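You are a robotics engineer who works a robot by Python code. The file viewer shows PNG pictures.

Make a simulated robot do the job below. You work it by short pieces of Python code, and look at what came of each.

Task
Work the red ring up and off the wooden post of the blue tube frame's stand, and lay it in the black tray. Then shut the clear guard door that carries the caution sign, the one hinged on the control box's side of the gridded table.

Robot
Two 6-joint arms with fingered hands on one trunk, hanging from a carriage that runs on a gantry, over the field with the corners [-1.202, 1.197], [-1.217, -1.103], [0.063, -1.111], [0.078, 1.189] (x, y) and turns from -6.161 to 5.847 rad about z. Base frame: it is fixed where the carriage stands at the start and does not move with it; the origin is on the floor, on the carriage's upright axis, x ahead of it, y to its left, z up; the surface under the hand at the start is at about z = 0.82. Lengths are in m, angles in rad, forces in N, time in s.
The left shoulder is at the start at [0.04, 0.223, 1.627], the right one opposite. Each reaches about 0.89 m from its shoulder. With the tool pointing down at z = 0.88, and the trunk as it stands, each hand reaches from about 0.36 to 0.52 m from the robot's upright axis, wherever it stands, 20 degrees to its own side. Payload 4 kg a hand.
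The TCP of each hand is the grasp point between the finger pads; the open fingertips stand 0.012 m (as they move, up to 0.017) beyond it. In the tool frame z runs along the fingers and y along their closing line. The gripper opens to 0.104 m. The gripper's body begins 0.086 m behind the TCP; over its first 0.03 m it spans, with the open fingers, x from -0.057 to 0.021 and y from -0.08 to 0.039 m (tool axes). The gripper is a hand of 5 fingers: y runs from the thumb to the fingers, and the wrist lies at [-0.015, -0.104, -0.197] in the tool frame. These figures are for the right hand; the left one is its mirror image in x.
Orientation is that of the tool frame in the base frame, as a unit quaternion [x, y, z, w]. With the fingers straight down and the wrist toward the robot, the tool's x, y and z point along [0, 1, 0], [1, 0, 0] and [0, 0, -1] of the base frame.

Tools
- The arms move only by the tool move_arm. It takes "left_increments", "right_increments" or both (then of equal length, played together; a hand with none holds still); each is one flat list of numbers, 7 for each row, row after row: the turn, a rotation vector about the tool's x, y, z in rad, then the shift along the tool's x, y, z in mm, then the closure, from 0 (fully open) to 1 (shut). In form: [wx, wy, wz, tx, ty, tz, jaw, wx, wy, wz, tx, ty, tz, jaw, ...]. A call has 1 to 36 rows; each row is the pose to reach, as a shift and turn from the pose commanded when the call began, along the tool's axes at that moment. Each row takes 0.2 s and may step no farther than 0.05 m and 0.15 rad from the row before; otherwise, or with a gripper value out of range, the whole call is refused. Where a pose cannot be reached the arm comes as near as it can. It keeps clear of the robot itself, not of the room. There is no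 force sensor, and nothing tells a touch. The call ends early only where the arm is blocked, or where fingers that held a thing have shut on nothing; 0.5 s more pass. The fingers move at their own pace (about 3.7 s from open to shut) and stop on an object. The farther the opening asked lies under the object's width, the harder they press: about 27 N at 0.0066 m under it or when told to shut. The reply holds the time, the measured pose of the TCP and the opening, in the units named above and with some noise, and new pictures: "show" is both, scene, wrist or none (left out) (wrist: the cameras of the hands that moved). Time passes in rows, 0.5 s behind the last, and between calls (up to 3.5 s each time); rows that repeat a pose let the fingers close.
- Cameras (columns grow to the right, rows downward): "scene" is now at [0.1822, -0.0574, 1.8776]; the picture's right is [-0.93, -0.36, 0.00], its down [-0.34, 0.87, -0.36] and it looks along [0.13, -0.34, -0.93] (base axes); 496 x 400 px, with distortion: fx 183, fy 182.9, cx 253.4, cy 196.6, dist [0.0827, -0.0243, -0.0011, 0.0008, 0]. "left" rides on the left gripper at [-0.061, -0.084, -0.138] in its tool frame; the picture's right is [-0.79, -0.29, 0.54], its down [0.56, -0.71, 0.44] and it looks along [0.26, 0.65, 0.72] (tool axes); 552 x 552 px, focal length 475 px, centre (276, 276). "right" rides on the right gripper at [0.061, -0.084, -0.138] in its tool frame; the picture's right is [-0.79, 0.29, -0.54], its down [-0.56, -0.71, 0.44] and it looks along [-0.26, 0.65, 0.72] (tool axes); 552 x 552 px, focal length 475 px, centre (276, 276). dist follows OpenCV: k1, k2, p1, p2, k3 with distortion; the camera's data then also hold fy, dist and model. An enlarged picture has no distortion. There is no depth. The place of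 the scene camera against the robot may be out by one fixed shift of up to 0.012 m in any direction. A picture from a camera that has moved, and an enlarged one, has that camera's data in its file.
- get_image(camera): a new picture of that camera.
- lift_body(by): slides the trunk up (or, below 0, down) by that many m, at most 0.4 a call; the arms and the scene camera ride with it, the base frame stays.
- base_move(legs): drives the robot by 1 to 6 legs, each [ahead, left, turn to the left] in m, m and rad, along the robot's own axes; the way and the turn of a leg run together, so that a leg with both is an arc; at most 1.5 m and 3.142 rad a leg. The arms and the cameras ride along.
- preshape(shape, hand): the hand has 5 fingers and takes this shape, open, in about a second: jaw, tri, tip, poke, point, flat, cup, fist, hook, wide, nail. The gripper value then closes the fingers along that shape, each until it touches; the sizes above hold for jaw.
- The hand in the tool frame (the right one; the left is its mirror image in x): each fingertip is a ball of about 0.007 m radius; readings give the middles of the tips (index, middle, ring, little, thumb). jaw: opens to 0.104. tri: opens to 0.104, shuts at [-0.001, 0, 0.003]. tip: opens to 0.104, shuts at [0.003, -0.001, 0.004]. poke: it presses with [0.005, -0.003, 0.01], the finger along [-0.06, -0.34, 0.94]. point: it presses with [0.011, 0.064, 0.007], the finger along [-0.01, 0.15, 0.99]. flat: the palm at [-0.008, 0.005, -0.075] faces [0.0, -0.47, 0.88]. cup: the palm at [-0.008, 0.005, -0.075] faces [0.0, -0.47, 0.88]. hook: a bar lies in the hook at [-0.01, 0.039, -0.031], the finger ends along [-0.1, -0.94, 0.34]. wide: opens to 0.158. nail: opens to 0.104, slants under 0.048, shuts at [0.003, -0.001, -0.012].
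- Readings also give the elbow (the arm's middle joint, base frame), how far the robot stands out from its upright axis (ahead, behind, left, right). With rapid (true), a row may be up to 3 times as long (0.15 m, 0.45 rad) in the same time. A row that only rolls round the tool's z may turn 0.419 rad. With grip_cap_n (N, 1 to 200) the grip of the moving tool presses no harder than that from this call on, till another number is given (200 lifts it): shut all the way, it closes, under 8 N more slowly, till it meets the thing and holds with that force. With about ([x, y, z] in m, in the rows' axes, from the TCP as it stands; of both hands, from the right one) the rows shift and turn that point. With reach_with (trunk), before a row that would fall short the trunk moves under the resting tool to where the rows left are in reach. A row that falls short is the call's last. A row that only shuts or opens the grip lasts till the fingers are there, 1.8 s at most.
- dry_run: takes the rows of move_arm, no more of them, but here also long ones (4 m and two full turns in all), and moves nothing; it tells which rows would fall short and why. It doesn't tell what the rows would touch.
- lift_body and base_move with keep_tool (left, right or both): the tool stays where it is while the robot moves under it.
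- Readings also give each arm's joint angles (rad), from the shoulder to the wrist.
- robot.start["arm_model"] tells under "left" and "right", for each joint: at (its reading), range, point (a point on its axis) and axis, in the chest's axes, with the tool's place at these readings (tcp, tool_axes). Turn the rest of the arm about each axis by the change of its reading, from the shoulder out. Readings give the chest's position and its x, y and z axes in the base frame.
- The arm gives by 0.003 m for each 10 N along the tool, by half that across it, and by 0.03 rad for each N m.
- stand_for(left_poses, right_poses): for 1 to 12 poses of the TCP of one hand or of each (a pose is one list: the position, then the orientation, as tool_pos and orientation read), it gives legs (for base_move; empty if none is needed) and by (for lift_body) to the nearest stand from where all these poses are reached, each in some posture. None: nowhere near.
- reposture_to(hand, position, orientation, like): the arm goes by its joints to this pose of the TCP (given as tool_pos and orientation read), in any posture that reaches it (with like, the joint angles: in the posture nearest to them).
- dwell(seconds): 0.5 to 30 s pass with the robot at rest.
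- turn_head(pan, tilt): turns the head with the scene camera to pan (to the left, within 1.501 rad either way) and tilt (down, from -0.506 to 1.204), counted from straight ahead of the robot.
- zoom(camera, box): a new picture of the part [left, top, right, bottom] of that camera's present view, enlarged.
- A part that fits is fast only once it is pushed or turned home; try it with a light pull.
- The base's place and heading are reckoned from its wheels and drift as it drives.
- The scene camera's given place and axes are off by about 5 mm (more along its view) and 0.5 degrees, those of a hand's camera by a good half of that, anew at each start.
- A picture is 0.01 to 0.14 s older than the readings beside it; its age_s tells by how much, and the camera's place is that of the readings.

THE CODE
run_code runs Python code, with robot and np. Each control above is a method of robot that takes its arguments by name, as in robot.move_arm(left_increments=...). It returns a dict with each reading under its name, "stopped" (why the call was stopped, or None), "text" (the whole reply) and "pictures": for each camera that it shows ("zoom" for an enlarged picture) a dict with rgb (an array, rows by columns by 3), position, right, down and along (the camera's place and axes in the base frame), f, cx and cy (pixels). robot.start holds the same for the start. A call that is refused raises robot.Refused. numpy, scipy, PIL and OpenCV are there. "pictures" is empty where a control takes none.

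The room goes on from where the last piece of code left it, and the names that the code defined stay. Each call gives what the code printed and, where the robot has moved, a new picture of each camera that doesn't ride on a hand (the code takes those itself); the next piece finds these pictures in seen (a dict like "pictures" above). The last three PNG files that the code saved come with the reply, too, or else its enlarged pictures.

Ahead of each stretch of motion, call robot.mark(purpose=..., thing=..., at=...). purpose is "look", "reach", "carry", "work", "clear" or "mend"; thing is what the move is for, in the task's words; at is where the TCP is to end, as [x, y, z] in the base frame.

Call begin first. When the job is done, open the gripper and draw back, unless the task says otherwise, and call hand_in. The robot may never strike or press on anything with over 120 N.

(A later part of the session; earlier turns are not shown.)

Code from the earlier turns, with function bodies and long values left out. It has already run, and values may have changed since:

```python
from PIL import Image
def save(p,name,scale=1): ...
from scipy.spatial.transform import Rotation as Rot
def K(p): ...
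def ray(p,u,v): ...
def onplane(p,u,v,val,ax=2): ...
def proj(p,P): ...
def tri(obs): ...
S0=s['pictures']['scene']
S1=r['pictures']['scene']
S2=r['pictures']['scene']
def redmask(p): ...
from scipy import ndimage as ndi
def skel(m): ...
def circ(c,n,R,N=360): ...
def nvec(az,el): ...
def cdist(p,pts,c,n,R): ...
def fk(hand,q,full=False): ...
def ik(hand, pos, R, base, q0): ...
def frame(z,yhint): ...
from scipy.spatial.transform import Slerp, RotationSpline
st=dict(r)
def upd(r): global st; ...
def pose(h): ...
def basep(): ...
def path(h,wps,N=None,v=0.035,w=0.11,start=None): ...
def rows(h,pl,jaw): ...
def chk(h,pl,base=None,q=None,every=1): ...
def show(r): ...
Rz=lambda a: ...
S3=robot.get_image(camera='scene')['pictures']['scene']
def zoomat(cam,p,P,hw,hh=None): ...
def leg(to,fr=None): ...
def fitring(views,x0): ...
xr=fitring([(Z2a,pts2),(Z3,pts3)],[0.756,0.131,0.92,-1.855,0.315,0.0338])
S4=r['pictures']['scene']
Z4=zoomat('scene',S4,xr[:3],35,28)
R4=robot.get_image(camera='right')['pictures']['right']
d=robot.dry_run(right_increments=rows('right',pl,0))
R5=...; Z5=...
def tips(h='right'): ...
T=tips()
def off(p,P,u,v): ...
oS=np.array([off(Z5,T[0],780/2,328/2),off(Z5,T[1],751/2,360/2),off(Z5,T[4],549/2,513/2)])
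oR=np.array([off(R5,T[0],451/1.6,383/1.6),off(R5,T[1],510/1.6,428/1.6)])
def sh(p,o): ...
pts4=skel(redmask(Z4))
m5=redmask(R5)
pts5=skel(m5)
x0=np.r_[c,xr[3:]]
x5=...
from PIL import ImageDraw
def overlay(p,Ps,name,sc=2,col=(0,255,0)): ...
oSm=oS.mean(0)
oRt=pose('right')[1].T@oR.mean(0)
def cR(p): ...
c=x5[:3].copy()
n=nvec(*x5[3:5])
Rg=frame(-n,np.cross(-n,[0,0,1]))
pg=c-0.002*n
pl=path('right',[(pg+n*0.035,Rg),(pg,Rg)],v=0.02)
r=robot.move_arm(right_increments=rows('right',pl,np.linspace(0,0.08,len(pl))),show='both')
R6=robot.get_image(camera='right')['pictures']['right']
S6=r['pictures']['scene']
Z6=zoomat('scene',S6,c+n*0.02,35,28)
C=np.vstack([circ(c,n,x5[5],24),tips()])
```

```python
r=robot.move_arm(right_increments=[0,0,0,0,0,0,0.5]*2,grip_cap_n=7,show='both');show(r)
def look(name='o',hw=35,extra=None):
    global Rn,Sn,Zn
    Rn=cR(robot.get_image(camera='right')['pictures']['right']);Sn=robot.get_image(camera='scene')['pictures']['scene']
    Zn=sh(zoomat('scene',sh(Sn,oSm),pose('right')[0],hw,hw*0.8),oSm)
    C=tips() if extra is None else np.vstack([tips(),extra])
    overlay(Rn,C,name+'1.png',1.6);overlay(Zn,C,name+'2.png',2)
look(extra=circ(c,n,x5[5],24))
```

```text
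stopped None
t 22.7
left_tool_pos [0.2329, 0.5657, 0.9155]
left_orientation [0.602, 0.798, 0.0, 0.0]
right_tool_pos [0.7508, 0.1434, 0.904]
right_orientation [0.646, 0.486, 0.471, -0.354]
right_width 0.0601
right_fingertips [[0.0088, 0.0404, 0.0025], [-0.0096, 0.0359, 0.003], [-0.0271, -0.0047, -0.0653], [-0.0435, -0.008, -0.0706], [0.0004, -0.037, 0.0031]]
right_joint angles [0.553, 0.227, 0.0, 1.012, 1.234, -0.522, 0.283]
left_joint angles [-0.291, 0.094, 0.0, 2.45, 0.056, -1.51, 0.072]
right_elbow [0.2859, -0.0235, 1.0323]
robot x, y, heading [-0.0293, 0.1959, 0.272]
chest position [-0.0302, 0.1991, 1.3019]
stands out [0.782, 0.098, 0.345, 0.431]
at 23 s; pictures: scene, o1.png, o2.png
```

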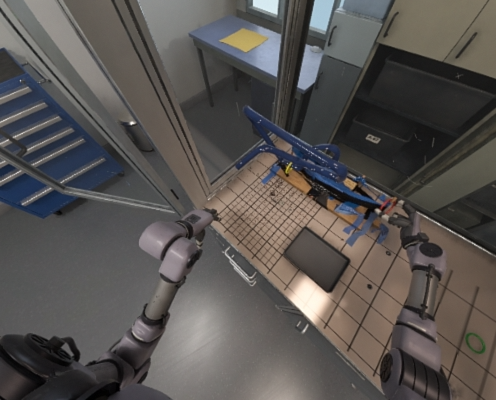

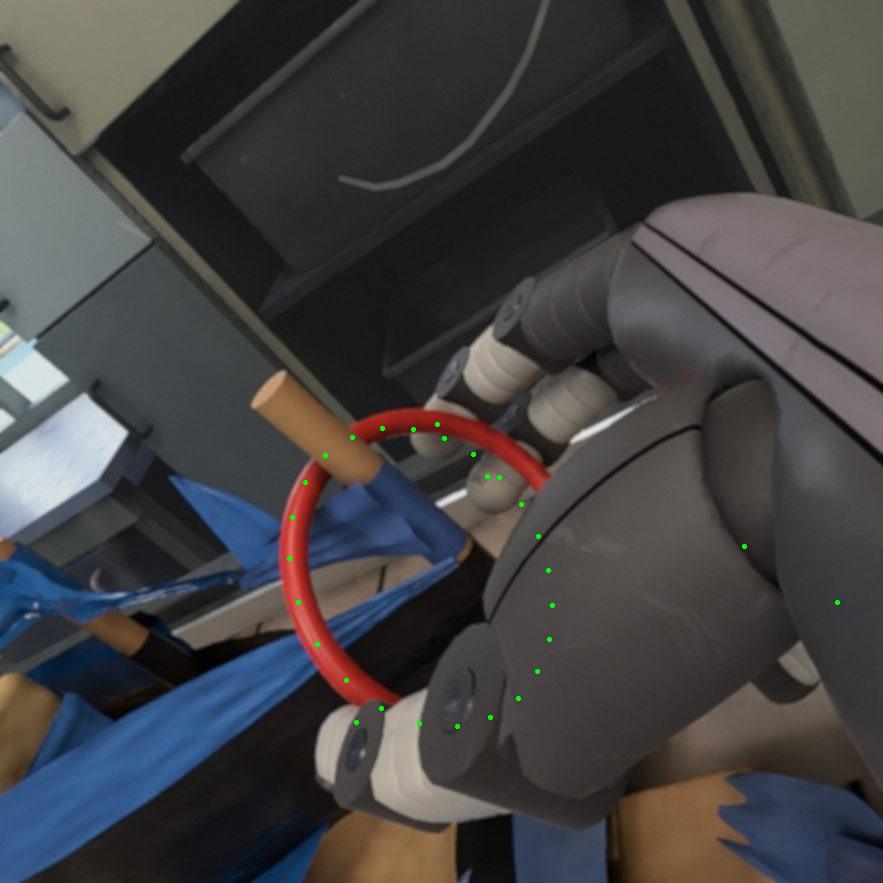

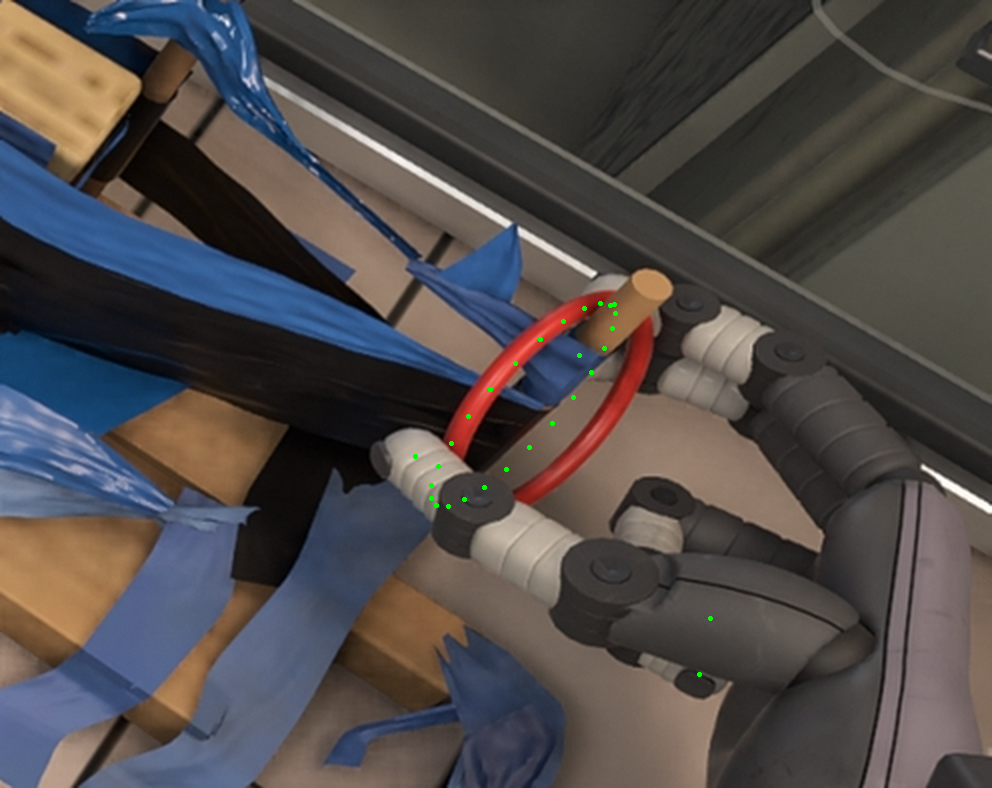

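```python
def ringnow(x0):
    m=redmask(Rn);lab,k=ndi.label(m);sz=ndi.sum(m,lab,range(1,k+1));m=np.isin(lab,1+np.nonzero(sz>300)[0])
    m2=redmask(Zn);lab,k=ndi.label(m2);sz=ndi.sum(m2,lab,range(1,k+1));m2=np.isin(lab,1+np.nonzero(sz>100)[0])
    x=fitring([(Zn,skel(m2)),(Rn,skel(m))],x0)
    p,R=pose('right');print('in tool',R.T@(x[:3]-p),R.T@nvec(*x[3:5]));return x
x7=ringnow(x5)
g=robot.get_image(camera='right');print(g['text'])
p,R=pose('right');print(((circ(x7[:3],nvec(*x7[3:5]),x7[5],16)-p)@R).round(4))
look(extra=circ(x7[:3],nvec(*x7[3:5]),x7[5],24),hw=22)
```

```text
ring [ 0.7501  0.1367  0.9034 -1.961   0.4422  0.0348] [-0.3438 -0.8359  0.4279] 1.5212802375110255
in tool [-0.0026  0.0012 -0.0062] [ 0.1323 -0.0982 -0.9863]
taken
[[-0.0037  0.0358 -0.0098]
 [ 0.0095  0.0338 -0.0078]
 [ 0.021   0.0268 -0.0056]
 [ 0.0288  0.0159 -0.0034]
 [ 0.0319  0.0028 -0.0017]
 [ 0.0297 -0.0105 -0.0007]
 [ 0.0226 -0.0221 -0.0005]
 [ 0.0117 -0.0301 -0.0011]
 [-0.0014 -0.0334 -0.0026]
 [-0.0147 -0.0314 -0.0046]
 [-0.0261 -0.0244 -0.0068]
 [-0.034  -0.0136 -0.0089]
 [-0.037  -0.0004 -0.0106]
 [-0.0349  0.0129 -0.0117]
 [-0.0278  0.0245 -0.0119]
 [-0.0168  0.0325 -0.0112]]
at 23 s; pictures: o1.png, o2.png
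```

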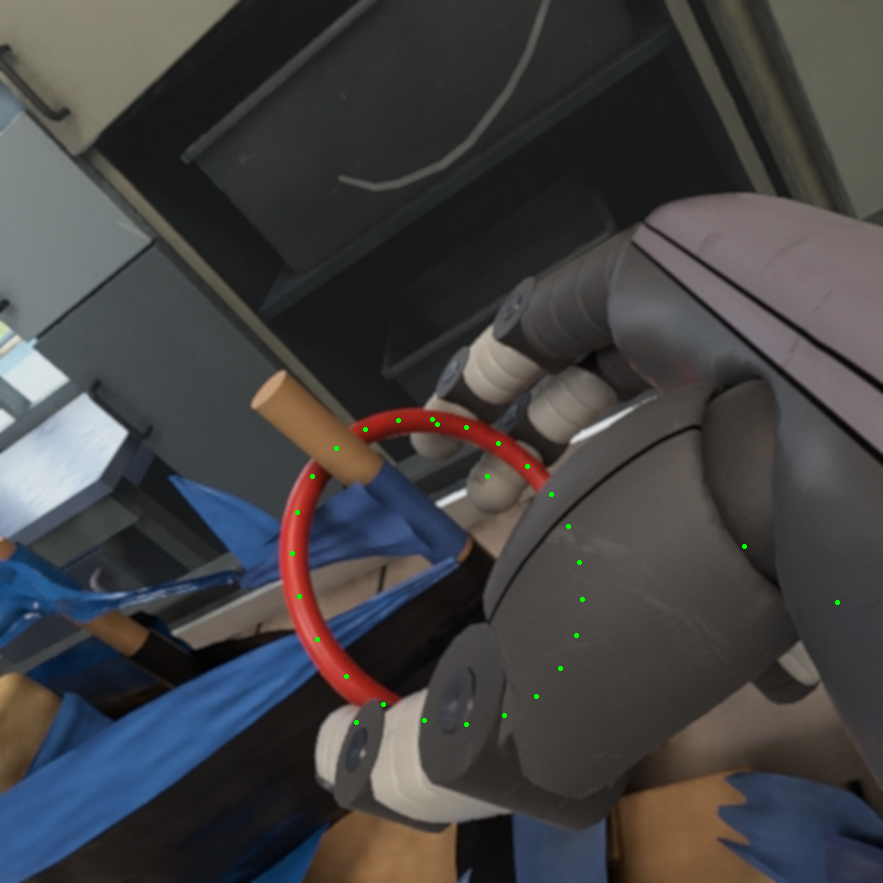

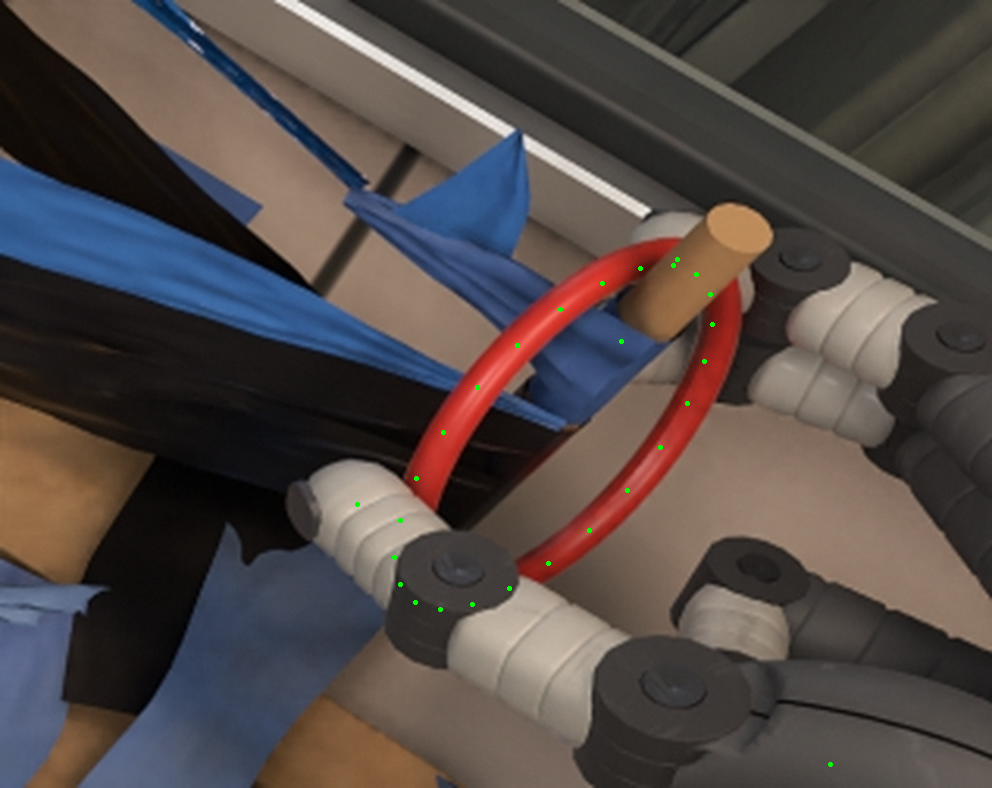

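```python
p,R=pose('right');h=np.array([0.28,0.96,0])
pu=p+h*0.002+[0,0,0.105]
robot.mark(purpose='work',thing='red ring up and off the wooden post',at=pu.tolist())
pl=path('right',[(p+h*0.002+[0,0,0.02],R),(pu,R)],v=0.012)
r=robot.move_arm(right_increments=rows('right',pl,0.5));show(r)
look()
x8=ringnow(x7+[0,0,0.105,0,0,0])
Zt=sh(zoomat('scene',sh(Sn,oSm),[0.45,0.23,0.82],50,40),oSm);save(Zt,'zt.png',2)
```

```text
stopped None
t 25.3
left_tool_pos [0.2326, 0.5656, 0.9154]
left_orientation [0.602, 0.798, 0.0, 0.0]
right_tool_pos [0.7514, 0.1465, 1.0092]
right_orientation [0.646, 0.486, 0.471, -0.354]
right_width 0.0558
right_fingertips [[0.0091, 0.0382, 0.0033], [-0.0103, 0.0333, 0.0032], [-0.0269, -0.0049, -0.066], [-0.0426, -0.007, -0.0709], [0.0, -0.0352, 0.0026]]
right_joint angles [0.525, 0.227, 0.0, 1.344, 0.843, -0.675, 0.757]
left_joint angles [-0.291, 0.094, 0.0, 2.45, 0.056, -1.511, 0.072]
right_elbow [0.2768, -0.0266, 1.0291]
robot x, y, heading [-0.0293, 0.1959, 0.272]
chest position [-0.0303, 0.199, 1.3019]
stands out [0.781, 0.098, 0.345, 0.429]
ring [ 0.752   0.1325  1.0064 -2.0526  0.5663  0.0349] [-0.3911 -0.7478  0.5365] 1.4659826875218596
in tool [-0.0067  0.0045 -0.0118] [ 0.2576 -0.168  -0.9515]
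at 25 s; pictures: scene, o1.png, o2.png, zt.png
```

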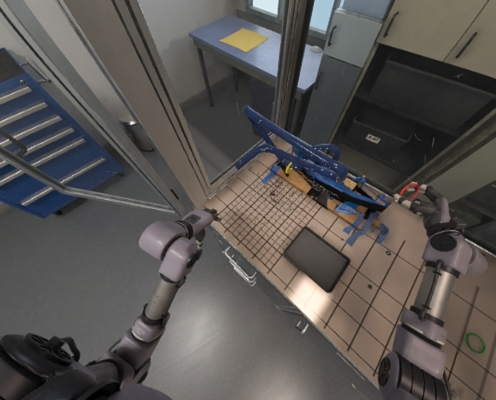

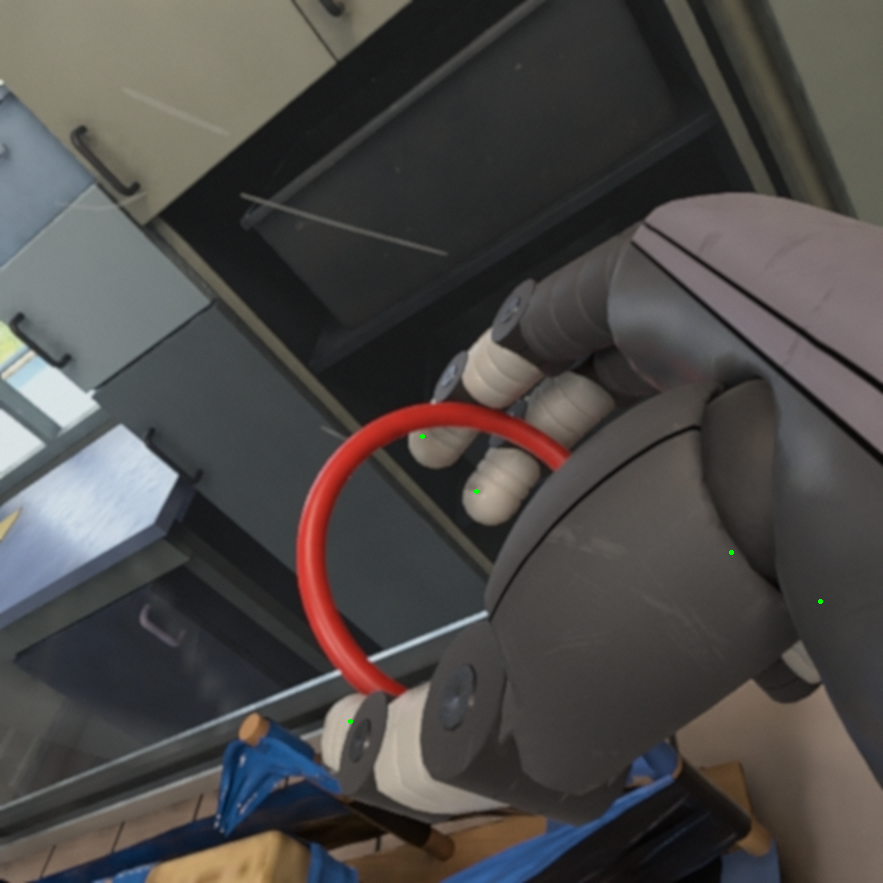

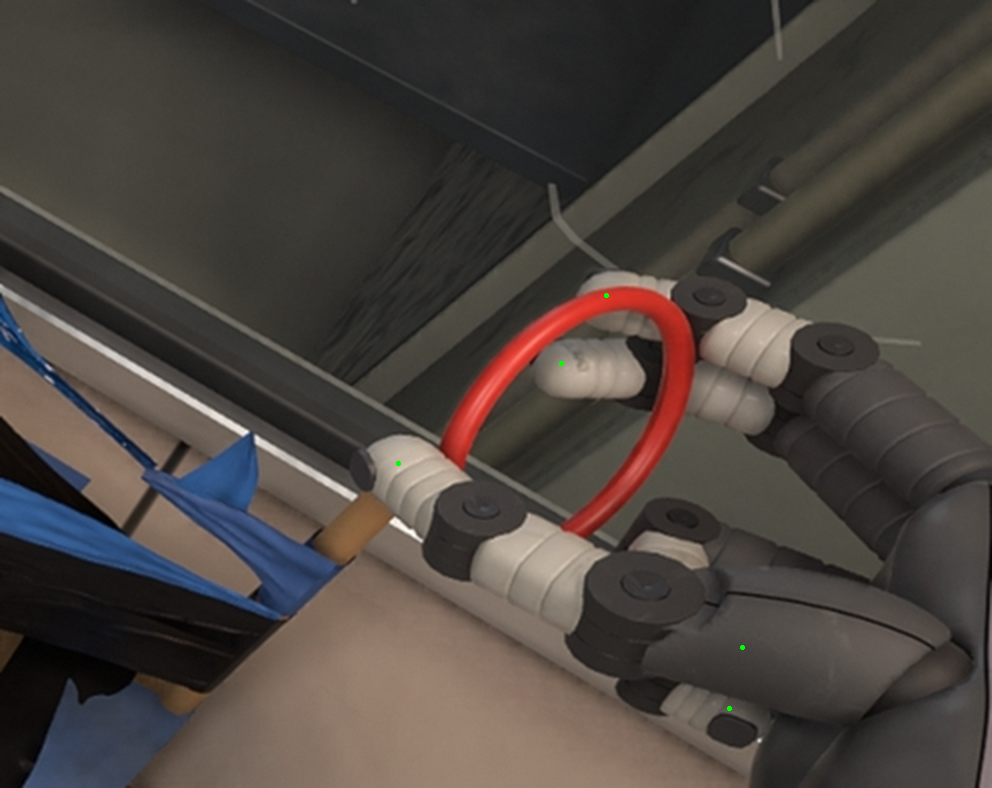

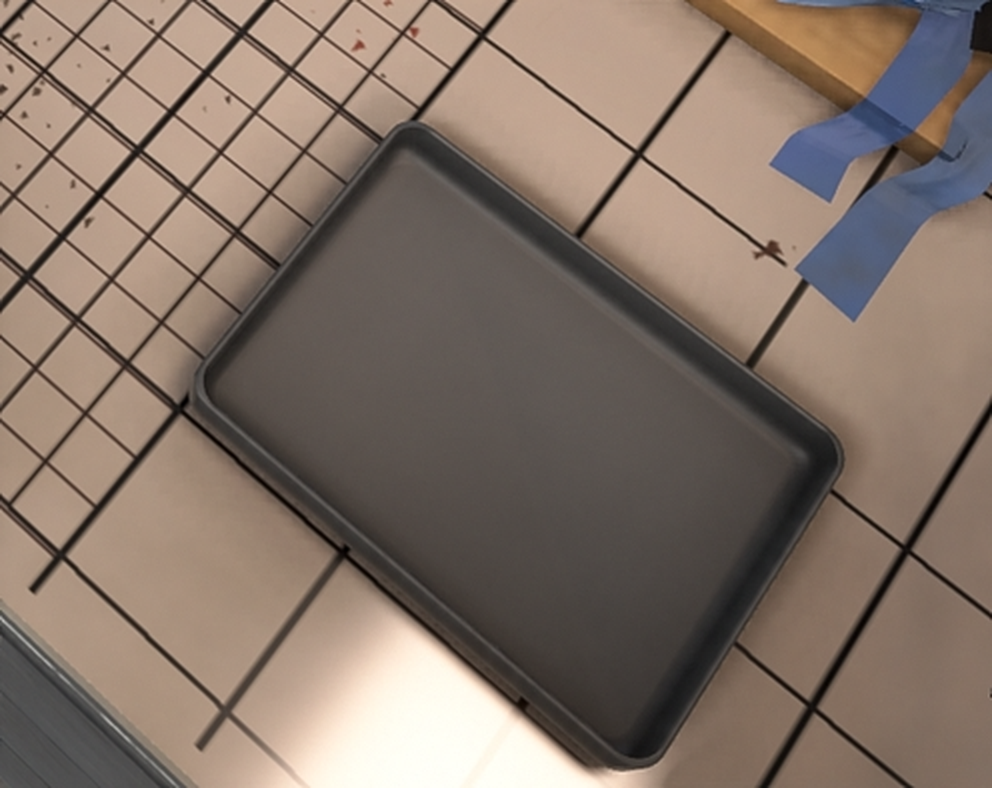

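```python
R4c=sh(R4,Rot.from_quat([0.602,0.799,0,0]).as_matrix()@oRt);R5c=sh(R5,oR.mean(0));Z5c=sh(Z5,oSm)
print('lineend',tri([(R4c,610/1.6,207/1.6),(Z5c,555/2,637/2),(R5c,615/1.6,848/1.6)]))
print('tape',tri([(R4c,311/1.6,97/1.6),(Zt,855/2,321/2)]),tri([(R4c,279/1.6,52/1.6),(Zt,795/2,268/2)]))
print('cross',tri([(R4c,307/1.6,232/1.6),(Zt,905/2,549/2)]),tri([(R4c,182/1.6,298/1.6),(Zt,813/2,707/2)]))
print('tray corner',tri([(R4c,268/1.6,112/1.6),(Zt,843/2,458/2)]))
tc=np.array([onplane(Zt,u/2,v/2,0.833) for u,v in [(405,112),(853,450),(645,785),(188,388)]]);print(tc,tc.mean(0))
Rt=Rz(0.55)@frame([0,0.17,-0.985],[1,0,0]);print(Rt)
ring_t=np.array([-0.0067,0.0045,-0.0118])
pt_=tc.mean(0)-Rt@ring_t;pt_[1]-=0.005;pt_[2]=0.85
p,R=pose('right');sl=Slerp([0,1],Rot.from_matrix([R,Rt]))
pl=path('right',[(np.array([0.60,0.16,1.0]),sl(0.5).as_matrix()),(pt_+[0.015,-0.005,0.06],sl(0.95).as_matrix()),(pt_,Rt)],v=0.028,w=0.09)
chk('right',pl,every=2)
print(robot.dry_run(right_increments=rows('right',pl,0.5))['text'])
look();x8=ringnow(x8)
```

```text
lineend (array([0.6897, 0.0306, 0.865 ]), [0.0316, 0.0052, 0.0315])
tape (array([0.5698, 0.1434, 0.8229]), [0.001, 0.001]) (array([0.5742, 0.1708, 0.8227]), [0.0018, 0.0018])
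cross (array([0.506 , 0.0879, 0.8195]), [0.0014, 0.0014]) (array([0.4338, 0.0883, 0.8188]), [0.0007, 0.0007])
tray corner (array([0.507 , 0.128 , 0.8477]), [0.0011, 0.0011])
[[0.5187 0.326  0.833 ]
 [0.5181 0.1238 0.833 ]
 [0.3669 0.1245 0.833 ]
 [0.3692 0.3249 0.833 ]] [0.4432 0.2248 0.833 ]
[[-0.5151  0.8525 -0.0889]
 [ 0.8401  0.5227  0.145 ]
 [ 0.1701  0.     -0.9854]]
0 [0.745 0.147 1.009] [ 0.52  0.23  0.    1.37  0.84 -0.7   0.74] err 0.0000 el [ 0.28 -0.03  1.03] wr [ 0.59 -0.01  1.06]
2 [0.713 0.148 1.009] [ 0.46  0.24  0.    1.5   0.79 -0.82  0.7 ] err 0.0000 el [ 0.26 -0.04  1.02] wr [ 0.57 -0.01  1.07]
4 [0.675 0.151 1.007] [ 0.39  0.25  0.    1.65  0.74 -0.96  0.65] err 0.0000 el [ 0.24 -0.04  1.01] wr [ 0.55 -0.01  1.09]
6 [0.635 0.155 1.003] [ 0.34  0.23  0.    1.79  0.69 -1.11  0.58] err 0.0000 el [ 0.23 -0.04  1.  ] wr [ 0.52 -0.01  1.11]
8 [0.594 0.161 0.999] [ 0.3   0.19  0.    1.91  0.61 -1.27  0.48] err 0.0000 el [ 0.21 -0.03  0.99] wr [0.5  0.01 1.13]
10 [0.546 0.176 0.985] [ 0.25  0.05  0.    2.02  0.47 -1.45  0.32] err 0.0000 el [0.18 0.01 0.98] wr [0.46 0.03 1.14]
12 [0.497 0.198 0.958] [ 0.19 -0.17  0.    2.08  0.23 -1.58  0.05] err 0.0000 el [0.14 0.08 0.97] wr [0.42 0.07 1.13]
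14 [0.458 0.216 0.923] [ 0.11 -0.36  0.    2.07  0.02 -1.57 -0.2 ] err 0.0000 el [0.1  0.13 0.99] wr [0.39 0.11 1.11]
16 [0.44  0.223 0.88 ] [ 0.04 -0.4   0.    2.01 -0.03 -1.46 -0.31] err 0.0031 el [0.07 0.14 0.99] wr [0.38 0.12 1.07]
17 [0.436 0.225 0.859] [ 0.01 -0.4   0.    1.97 -0.03 -1.4  -0.33] err 0.0028 el [0.06 0.13 0.99] wr [0.37 0.12 1.05]
18 [0.435 0.225 0.85 ] [-0.   -0.4   0.    1.95 -0.03 -1.38 -0.34] err 0.0020 el [0.06 0.13 0.99] wr [0.37 0.13 1.04]
right hand would fall short: row 14, 15, 16, 17, 18, 19 (row 14: the arm would meet the robot's body; short by 0.02 m and 0.052 rad; another posture of the arm reaches the last pose; with reach_with the robot looks for a place from which the rows are in reach)
right fingertips at the last pose, as now bent (base frame): [[0.463, 0.252, 0.848], [0.468, 0.233, 0.845], [0.451, 0.189, 0.91], [0.458, 0.174, 0.912], [0.405, 0.206, 0.847]]
ring [ 0.752   0.1325  1.0065 -2.0532  0.5666  0.0349] [-0.3914 -0.7475  0.5368] 1.4657806086638199
in tool [-0.0067  0.0045 -0.0118] [ 0.258  -0.1684 -0.9514]
at 25 s; pictures: scene, o1.png, o2.png
```

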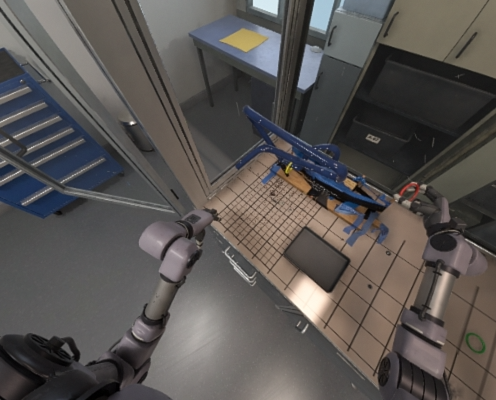

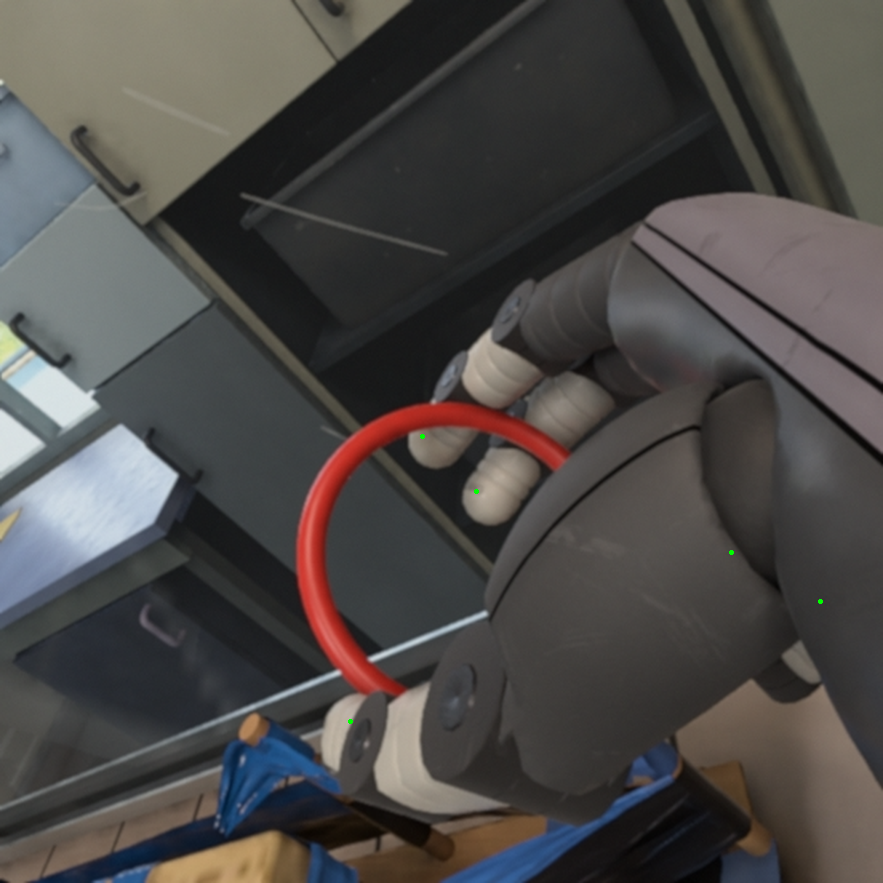

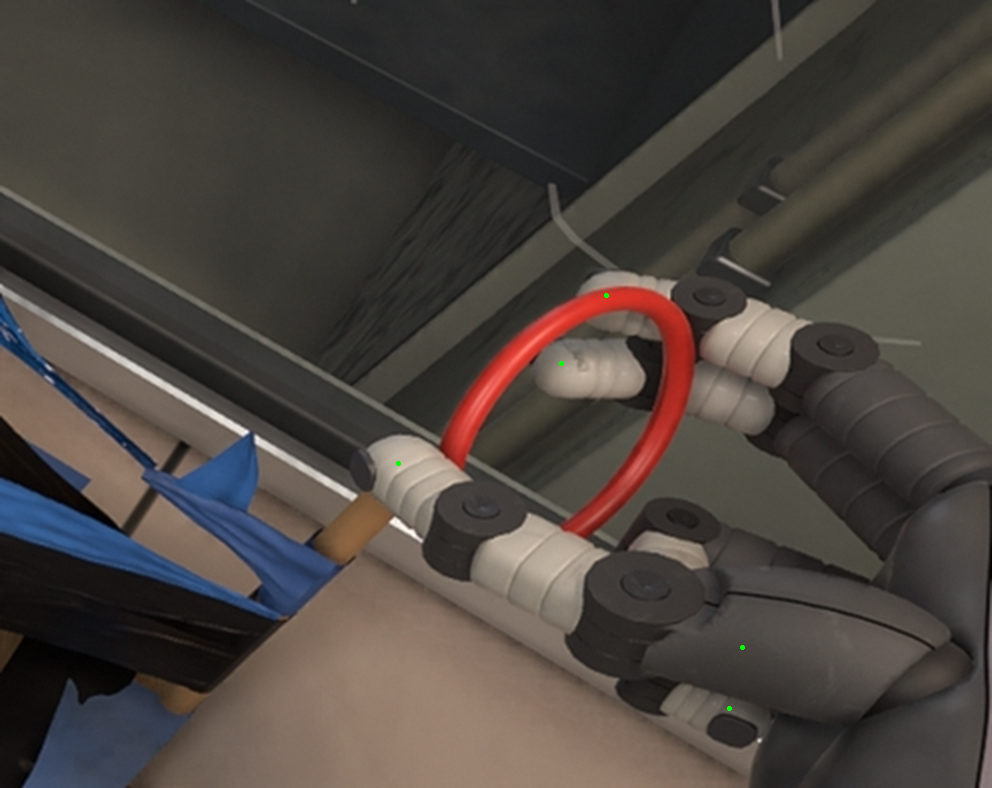

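```python
def plan(yaw,tilt,ctr):
    Rt=Rz(yaw)@frame([0,np.sin(tilt),-np.cos(tilt)],[1,0,0])
    pt_=np.array([ctr[0],ctr[1],0])-Rt@ring_t;pt_[2]=0.838
    p,R=pose('right');sl=Slerp([0,1],Rot.from_matrix([R,Rt]))
    pl=path('right',[(np.array([0.60,0.15,1.0]),sl(0.45).as_matrix()),(pt_+[0.025,-0.012,0.07],sl(0.92).as_matrix()),(pt_+[0,0,0.012],Rt)],v=0.028,w=0.09)
    pl+=[(pt_+[0,0,0.005],Rt),(pt_,Rt)]
    return pl
for yaw,tilt,ctr in [(0.55,0.33,(0.443,0.21)),(0.8,0.3,(0.443,0.215)),(1.0,0.3,(0.443,0.215)),(1.15,0.3,(0.443,0.215))]:
    pl=plan(yaw,tilt,ctr);print(yaw,len(pl));chk('right',pl[-8:],every=3,q=[0.1,-0.1,0,2,0.3,-1.5,0])
    print(robot.dry_run(right_increments=rows('right',pl,0.5))['text'])
```

```text
0.55 19
0 [0.488 0.19  0.94 ] [ 0.13 -0.03  0.    2.08  0.45 -1.51  0.15] err 0.0000 el [0.14 0.03 0.96] wr [0.43 0.05 1.1 ]
3 [0.443 0.211 0.878] [ 0.03 -0.23  0.    2.02  0.24 -1.49 -0.14] err 0.0000 el [0.09 0.08 0.97] wr [0.39 0.09 1.06]
6 [0.434 0.216 0.843] [-0.01 -0.26  0.    1.95  0.21 -1.4  -0.21] err 0.0000 el [0.07 0.09 0.97] wr [0.39 0.1  1.02]
7 [0.434 0.216 0.838] [-0.01 -0.25  0.    1.94  0.22 -1.39 -0.21] err 0.0000 el [0.07 0.09 0.97] wr [0.39 0.1  1.02]
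right hand would fall short: row 15, 16, 17, 18, 19 (row 15: the arm would meet the robot's body; short by 0.018 m and 0.035 rad; another posture of the arm reaches the last pose; with reach_with the robot looks for a place from which the rows are in reach)
right fingertips at the last pose, as now bent (base frame): [[0.462, 0.243, 0.838], [0.467, 0.225, 0.832], [0.455, 0.173, 0.891], [0.462, 0.157, 0.891], [0.404, 0.198, 0.835]]
0.8 21
0 [0.484 0.194 0.937] [ 0.18  0.02  0.    2.03  0.6  -1.57 -0.01] err 0.0000 el [0.16 0.01 0.97] wr [0.45 0.04 1.1 ]
3 [0.443 0.214 0.879] [ 0.1  -0.17  0.    1.98  0.39 -1.59 -0.3 ] err 0.0000 el [0.11 0.07 0.97] wr [0.42 0.08 1.06]
6 [0.433 0.219 0.843] [ 0.06 -0.2   0.    1.91  0.35 -1.52 -0.39] err 0.0000 el [0.1  0.08 0.97] wr [0.41 0.09 1.03]
7 [0.433 0.219 0.838] [ 0.06 -0.2   0.    1.9   0.35 -1.51 -0.4 ] err 0.0000 el [0.1  0.07 0.97] wr [0.41 0.09 1.02]
every row is in reach
right fingertips at the last pose, as now bent (base frame): [[0.453, 0.252, 0.837], [0.463, 0.235, 0.832], [0.462, 0.183, 0.893], [0.473, 0.169, 0.893], [0.408, 0.193, 0.835]]
1.0 23
0 [0.48  0.194 0.934] [ 0.22  0.07  0.    1.97  0.74 -1.62 -0.14] err 0.0000 el [0.18 0.   0.97] wr [0.47 0.04 1.1 ]
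3 [0.442 0.212 0.878] [ 0.15 -0.1   0.    1.92  0.53 -1.68 -0.41] err 0.0000 el [0.14 0.05 0.97] wr [0.44 0.08 1.06]
6 [0.432 0.217 0.843] [ 0.12 -0.14  0.    1.86  0.47 -1.62 -0.52] err 0.0000 el [0.12 0.06 0.97] wr [0.44 0.09 1.03]
7 [0.432 0.217 0.838] [ 0.12 -0.14  0.    1.84  0.48 -1.61 -0.52] err 0.0000 el [0.12 0.06 0.97] wr [0.44 0.09 1.02]
every row is in reach
right fingertips at the last pose, as now bent (base frame): [[0.445, 0.253, 0.837], [0.458, 0.239, 0.832], [0.468, 0.187, 0.893], [0.481, 0.176, 0.893], [0.413, 0.187, 0.835]]
1.15 24
0 [0.479 0.192 0.933] [ 0.26  0.1   0.    1.92  0.84 -1.67 -0.23] err 0.0000 el [ 0.19 -0.01  0.98] wr [0.49 0.04 1.1 ]
3 [0.442 0.21  0.879] [ 0.2  -0.07  0.    1.87  0.62 -1.74 -0.5 ] err 0.0000 el [0.16 0.05 0.97] wr [0.46 0.08 1.06]
6 [0.432 0.215 0.843] [ 0.17 -0.11  0.    1.8   0.55 -1.69 -0.62] err 0.0000 el [0.14 0.06 0.97] wr [0.46 0.09 1.03]
7 [0.432 0.215 0.838] [ 0.17 -0.11  0.    1.79  0.55 -1.68 -0.62] err 0.0000 el [0.14 0.06 0.97] wr [0.46 0.09 1.02]
every row is in reach
right fingertips at the last pose, as now bent (base frame): [[0.44, 0.253, 0.837], [0.454, 0.241, 0.832], [0.472, 0.191, 0.893], [0.486, 0.182, 0.893], [0.418, 0.182, 0.835]]
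at 25 s; pictures: scene
```

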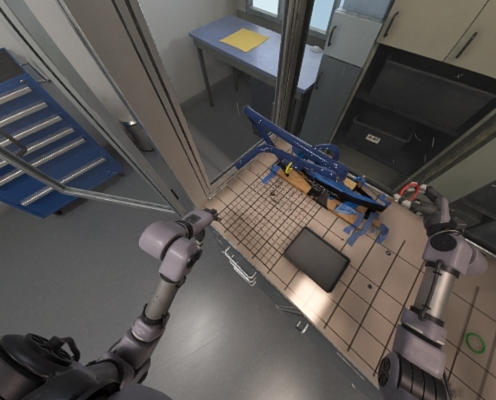

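```python
pl=plan(0.85,0.27,(0.443,0.215))
d=robot.dry_run(right_increments=rows('right',pl,0.5))['text'];print(d)
if d.startswith('every'):
    robot.mark(purpose='carry',thing='red ring to the black tray',at=pl[-1][0].tolist())
    r=robot.move_arm(right_increments=rows('right',pl,0.5));show(r)
    look(hw=45)
```

```text
right hand would fall short: row 20, 21 (row 20: the arm would meet the robot's body; short by 0.005 m and 0.0 rad; another posture of the arm reaches the last pose; with reach_with the robot looks for a place from which the rows are in reach)
right fingertips at the last pose, as now bent (base frame): [[0.451, 0.252, 0.837], [0.462, 0.236, 0.832], [0.463, 0.184, 0.894], [0.474, 0.172, 0.895], [0.41, 0.191, 0.835]]
at 25 s; pictures: scene
```

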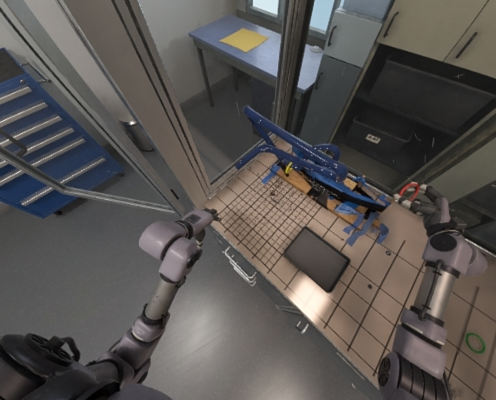

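```python
pl=plan(1.0,0.3,(0.443,0.212))
d=robot.dry_run(right_increments=rows('right',pl,0.5))['text'];print(d)
if d.startswith('every'):
    robot.mark(purpose='carry',thing='red ring to the black tray',at=pl[-1][0].tolist())
    r=robot.move_arm(right_increments=rows('right',pl,0.5));show(r)
    look(hw=45)
```

```text
every row is in reach
right fingertips at the last pose, as now bent (base frame): [[0.445, 0.25, 0.837], [0.458, 0.236, 0.832], [0.468, 0.184, 0.893], [0.481, 0.173, 0.893], [0.413, 0.184, 0.835]]
stopped None
t 30.3
left_tool_pos [0.2328, 0.5659, 0.9155]
left_orientation [0.602, 0.798, 0.0, 0.0]
right_tool_pos [0.4329, 0.2122, 0.8374]
right_orientation [0.278, 0.949, 0.044, -0.139]
right_width 0.0558
right_fingertips [[0.0091, 0.0382, 0.0033], [-0.0103, 0.0333, 0.0032], [-0.0269, -0.0049, -0.066], [-0.0426, -0.007, -0.0709], [0.0, -0.0352, 0.0026]]
right_joint angles [0.112, -0.127, 0.0, 1.852, 0.489, -1.604, -0.524]
left_joint angles [-0.291, 0.094, 0.0, 2.45, 0.056, -1.51, 0.072]
right_elbow [0.1222, 0.0576, 0.9679]
robot x, y, heading [-0.0293, 0.1959, 0.272]
chest position [-0.0302, 0.1992, 1.3019]
stands out [0.522, 0.098, 0.345, 0.286]
at 30 s; pictures: scene, o1.png, o2.png
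```

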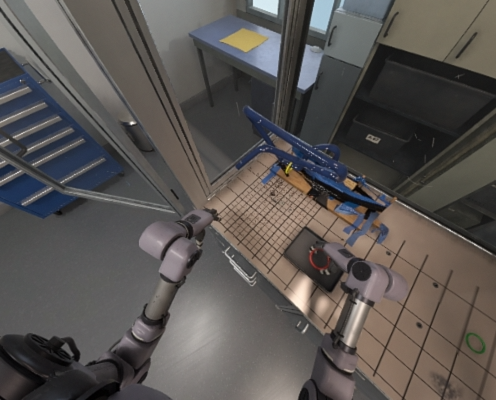

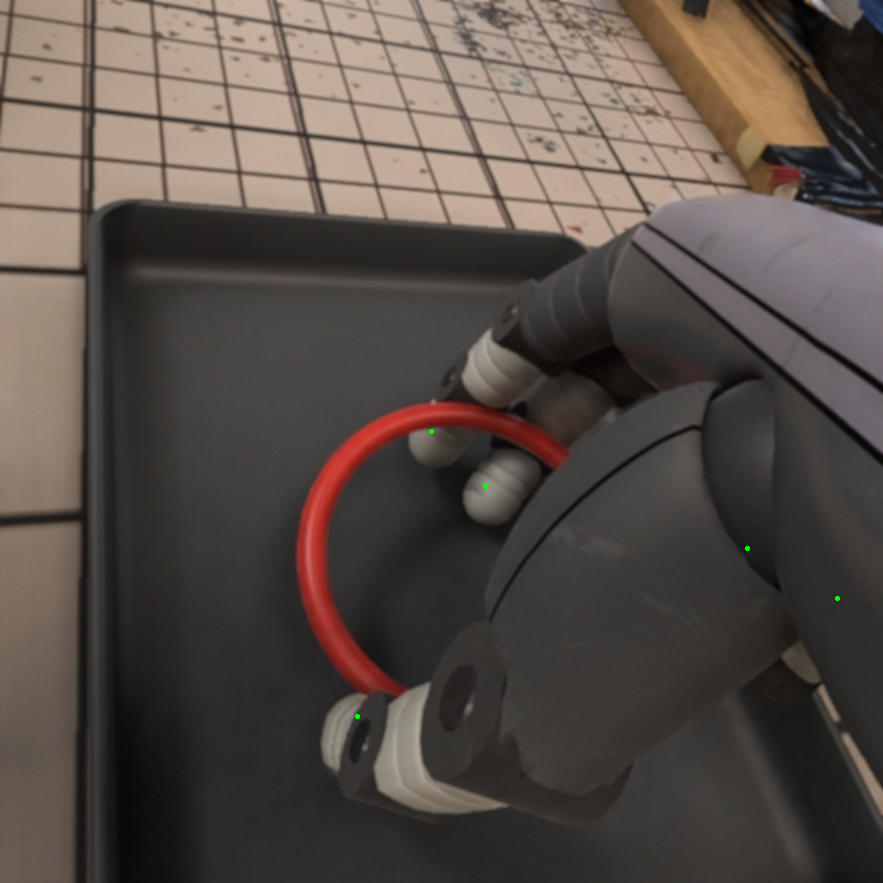

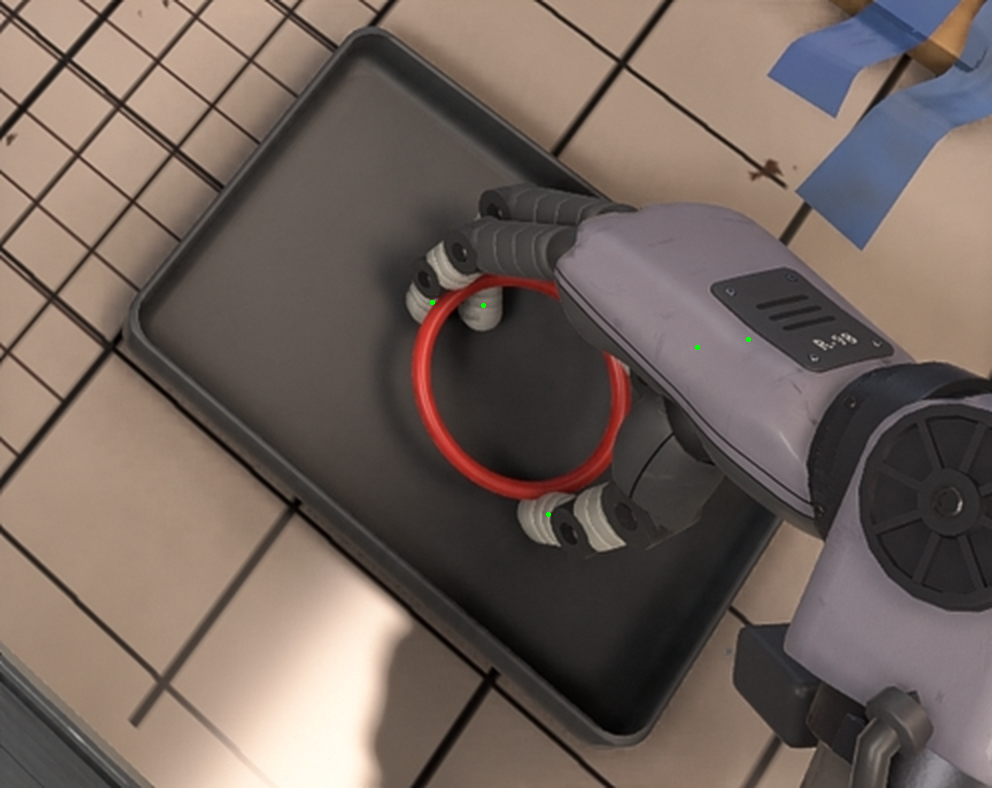

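```python
b=basep();ptuck=np.array([b[0],b[1],b[3]])+Rz(b[2])@[0.36,-0.27,-0.34]
robot.mark(purpose='clear',thing='red ring in the black tray',at=ptuck.tolist())
r=robot.move_arm(right_increments=[0,0,0,0,0,0,0.12]);show(r)
look(hw=45)
p,R=pose('right');Rtuck=Rz(b[2])@frame([0,0.3,-1],[1,0,0])
pl=path('right',[(p+[0.003,-0.012,0.06],R),(ptuck,Rtuck)]);chk('right',pl,every=2)
print(robot.dry_run(right_increments=rows('right',pl,0.12))['text'])
```

```text
stopped None
t 32.8
left_tool_pos [0.233, 0.5659, 0.9155]
left_orientation [0.602, 0.798, 0.0, 0.0]
right_tool_pos [0.4353, 0.2125, 0.8384]
right_orientation [0.278, 0.949, 0.046, -0.14]
right_width 0.0917
right_fingertips [[0.0103, 0.0527, 0.0039], [-0.0104, 0.0524, 0.0034], [-0.0255, -0.0072, -0.0552], [-0.0414, -0.0098, -0.062], [-0.0006, -0.0538, 0.0028]]
right_joint angles [0.11, -0.127, 0.0, 1.854, 0.49, -1.6, -0.524]
left_joint angles [-0.291, 0.094, 0.0, 2.45, 0.056, -1.51, 0.072]
right_elbow [0.1222, 0.0576, 0.9679]
robot x, y, heading [-0.0293, 0.1959, 0.272]
chest position [-0.0301, 0.1992, 1.3019]
stands out [0.525, 0.098, 0.345, 0.286]
0 [0.436 0.211 0.85 ] [ 0.13 -0.12  0.    1.87  0.5  -1.63 -0.5 ] err 0.0000 el [0.13 0.06 0.97] wr [0.44 0.08 1.03]
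2 [0.438 0.199 0.9  ] [ 0.16 -0.09  0.    2.    0.54 -1.76 -0.41] err 0.0000 el [0.14 0.05 0.97] wr [0.44 0.07 1.08]
4 [0.434 0.173 0.928] [ 0.14 -0.    0.    2.12  0.6  -1.79 -0.27] err 0.0000 el [0.14 0.02 0.97] wr [0.43 0.04 1.11]
6 [0.422 0.13  0.949] [ 0.04  0.15  0.    2.29  0.64 -1.72 -0.03] err 0.0000 el [ 0.13 -0.04  0.96] wr [0.39 0.01 1.13]
8 [0.403 0.074 0.96 ] [-0.18  0.42  0.    2.47  0.61 -1.51  0.35] err 0.0000 el [ 0.08 -0.15  0.99] wr [ 0.34 -0.04  1.14]
9 [0.394 0.05  0.962] [-0.29  0.56  0.    2.51  0.56 -1.38  0.55] err 0.0011 el [ 0.07 -0.2   1.01] wr [ 0.32 -0.05  1.15]
10 [0.39  0.038 0.962] [-0.36  0.65  0.    2.51  0.55 -1.29  0.65] err 0.0062 el [ 0.06 -0.22  1.03] wr [ 0.32 -0.06  1.14]
right hand would fall short: row 10, 11 (row 10: joint 3 at its end (1 is at the shoulder); short by 0.005 m and 0.017 rad; another posture of the arm reaches the last pose; with reach_with the robot looks for a place from which the rows are in reach)
right fingertips at the last pose, as now bent (base frame): [[0.436, 0.064, 0.961], [0.442, 0.046, 0.955], [0.393, -0.001, 1.008], [0.395, -0.019, 1.01], [0.336, 0.025, 0.96]]
at 33 s; pictures: scene, o1.png, o2.png
```

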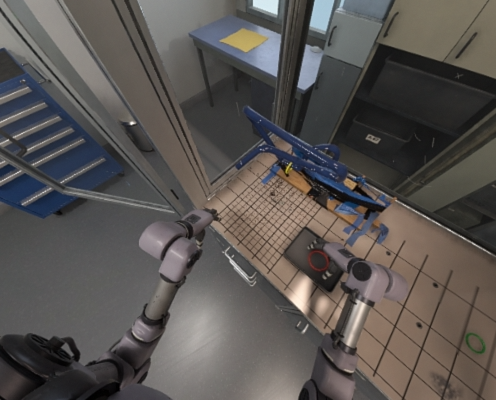

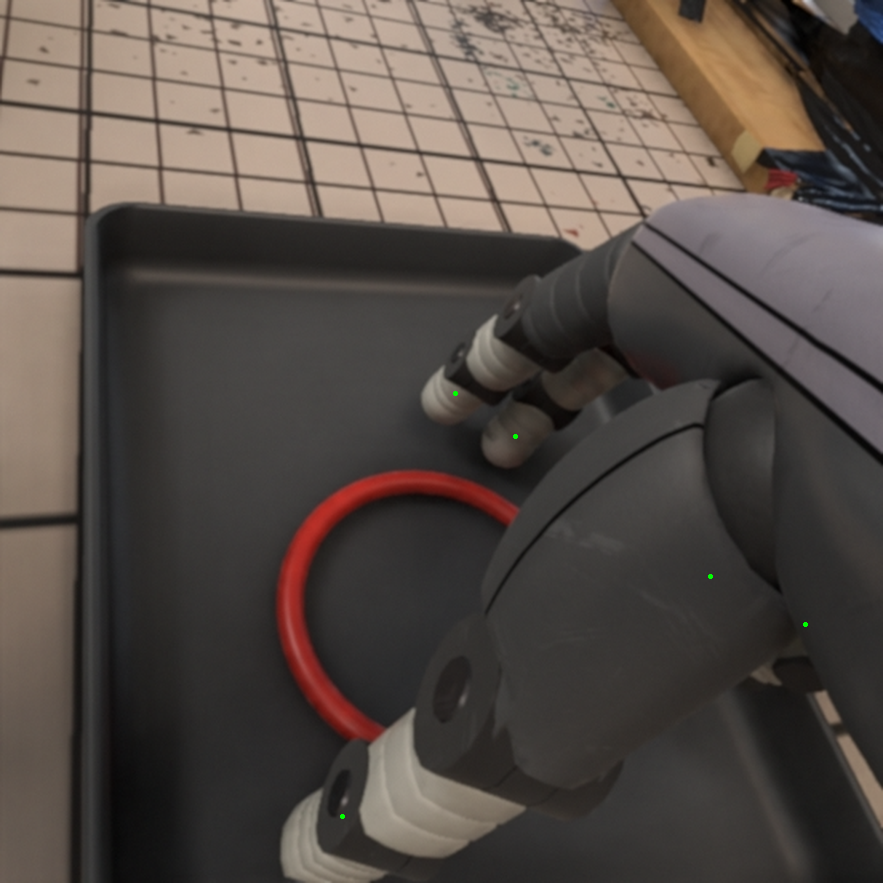

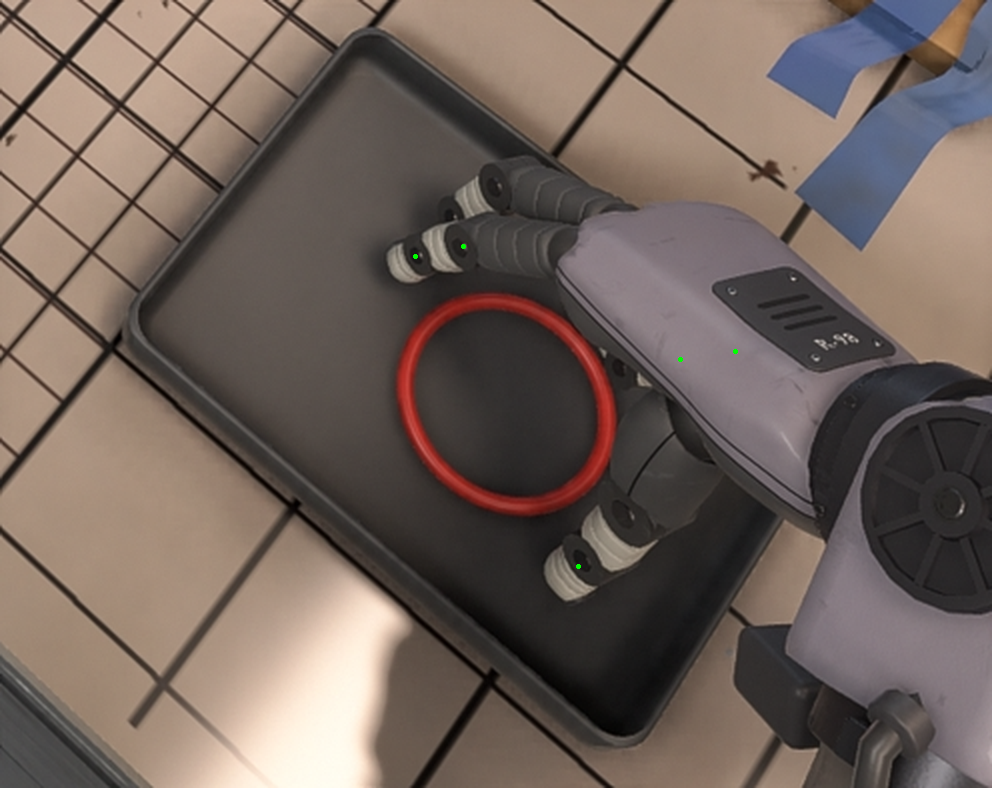

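```python
a=onplane(S0,605/2.2,455/2.2,0.85);b_=onplane(S0,755/2.2,448/2.2,0.85);dd=(b_-a)/np.linalg.norm(b_-a);nn=np.array([-dd[1],dd[0],0]);print(a,dd,np.degrees(np.arctan2(dd[1],dd[0])))
def onpl(p,u,v,P,nn):
    r_=ray(p,u,v);o=np.array(p['position']);return o+r_*((P-o)@nn)/(r_@nn)
for nme,(u,v) in dict(st1=(980,328),st2=(1088,250),st3=(1005,343),st4=(1088,285),sign1=(766,280),sign2=(947,216),sign3=(803,229),top=(900,28)).items(): print(nme,onpl(S0,u/2.2,v/2.2,a,nn))
# left door as a model of the right one
print('Ldoor corner',tri([(S2,157/2.2,494/2.2),(S3,14/2,392/2),(S4,128/2,380/2),(S1,76/2.2,548/2.2)]))
print('Ldoor handle low',tri([(S2,88/2.2,436/2.2),(S4,52/2,297/2)]))
```

```text
[ 0.1841 -0.4157  0.85  ] [-0.9133 -0.4072  0.    ] -155.97175252785382
st1 [-0.2502 -0.6093  1.3633]
st2 [-0.2321 -0.6012  1.5076]
st3 [-0.3231 -0.6418  1.3178]
st4 [-0.2974 -0.6303  1.4467]
sign1 [ 0.0782 -0.4629  1.4914]
sign2 [-0.0468 -0.5186  1.5648]
sign3 [ 0.0764 -0.4637  1.561 ]
top [ 0.1012 -0.4526  1.7145]
Ldoor corner (array([-0.0435,  1.2187,  0.8304]), [0.0049, 0.0006, 0.0036, 0.0034])
Ldoor handle low (array([0.0037, 1.254 , 1.0302]), [0.0014, 0.0014])
at 33 s; pictures: none, as the robot has not moved
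```

```python
b=basep();ptuck=np.array([b[0],b[1],b[3]])+Rz(b[2])@[0.40,-0.27,-0.345]
p,R=pose('right');Rtuck=Rz(b[2]+0.15)@frame([0,0.6,-0.8],[1,0,0])
pl=path('right',[(p+[0.003,-0.010,0.06],R),(ptuck,Rtuck)]);chk('right',pl,every=3)
d=robot.dry_run(right_increments=rows('right',pl,0.12))['text'];print(d)
if d.startswith('every'):
    robot.mark(purpose='clear',thing='red ring in the black tray',at=ptuck.tolist())
    r=robot.move_arm(right_increments=rows('right',pl,0.12),show='scene');show(r)
    S9=r['pictures']['scene'];Z9=zoomat('scene',S9,[0.58,0.25,0.85],90,72);save(Z9,'z9.png',2)
    robot.mark(purpose='look',thing='clear guard door with the caution sign',at=ptuck.tolist())
    r=upd(robot.turn_head(pan=-1.5,tilt=0.45));S10=r['pictures']['scene'];save(S10,'s10.png',2.2)
    print({a:b for a,b in S10.items() if a!='rgb'})
```

```text
0 [0.436 0.212 0.851] [ 0.13 -0.12  0.    1.88  0.5  -1.63 -0.5 ] err 0.0000 el [0.13 0.06 0.97] wr [0.44 0.08 1.03]
3 [0.438 0.188 0.917] [ 0.17 -0.04  0.    2.05  0.6  -1.78 -0.33] err 0.0000 el [0.15 0.03 0.97] wr [0.44 0.06 1.1 ]
6 [0.435 0.12  0.95 ] [ 0.02  0.4   0.    2.21  0.96 -1.51  0.13] err 0.0000 el [ 0.14 -0.12  0.99] wr [ 0.42 -0.03  1.12]
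9 [0.429 0.049 0.957] [-0.32  0.99  0.    2.27  1.19 -0.82  0.54] err 0.0000 el [ 0.12 -0.29  1.11] wr [ 0.39 -0.11  1.11]
every row is in reach
right fingertips at the last pose, as now bent (base frame): [[0.471, 0.082, 0.959], [0.477, 0.067, 0.947], [0.443, -0.001, 0.986], [0.447, -0.018, 0.982], [0.377, 0.03, 0.955]]
Traceback (most recent call last):
  File "code25", line 8, in <module>
    r=robot.move_arm(right_increments=rows('right',pl,0.12),show='scene');show(r)
Refused: row 8 steps farther than a row can; nothing moved
at 33 s; pictures: scene
```

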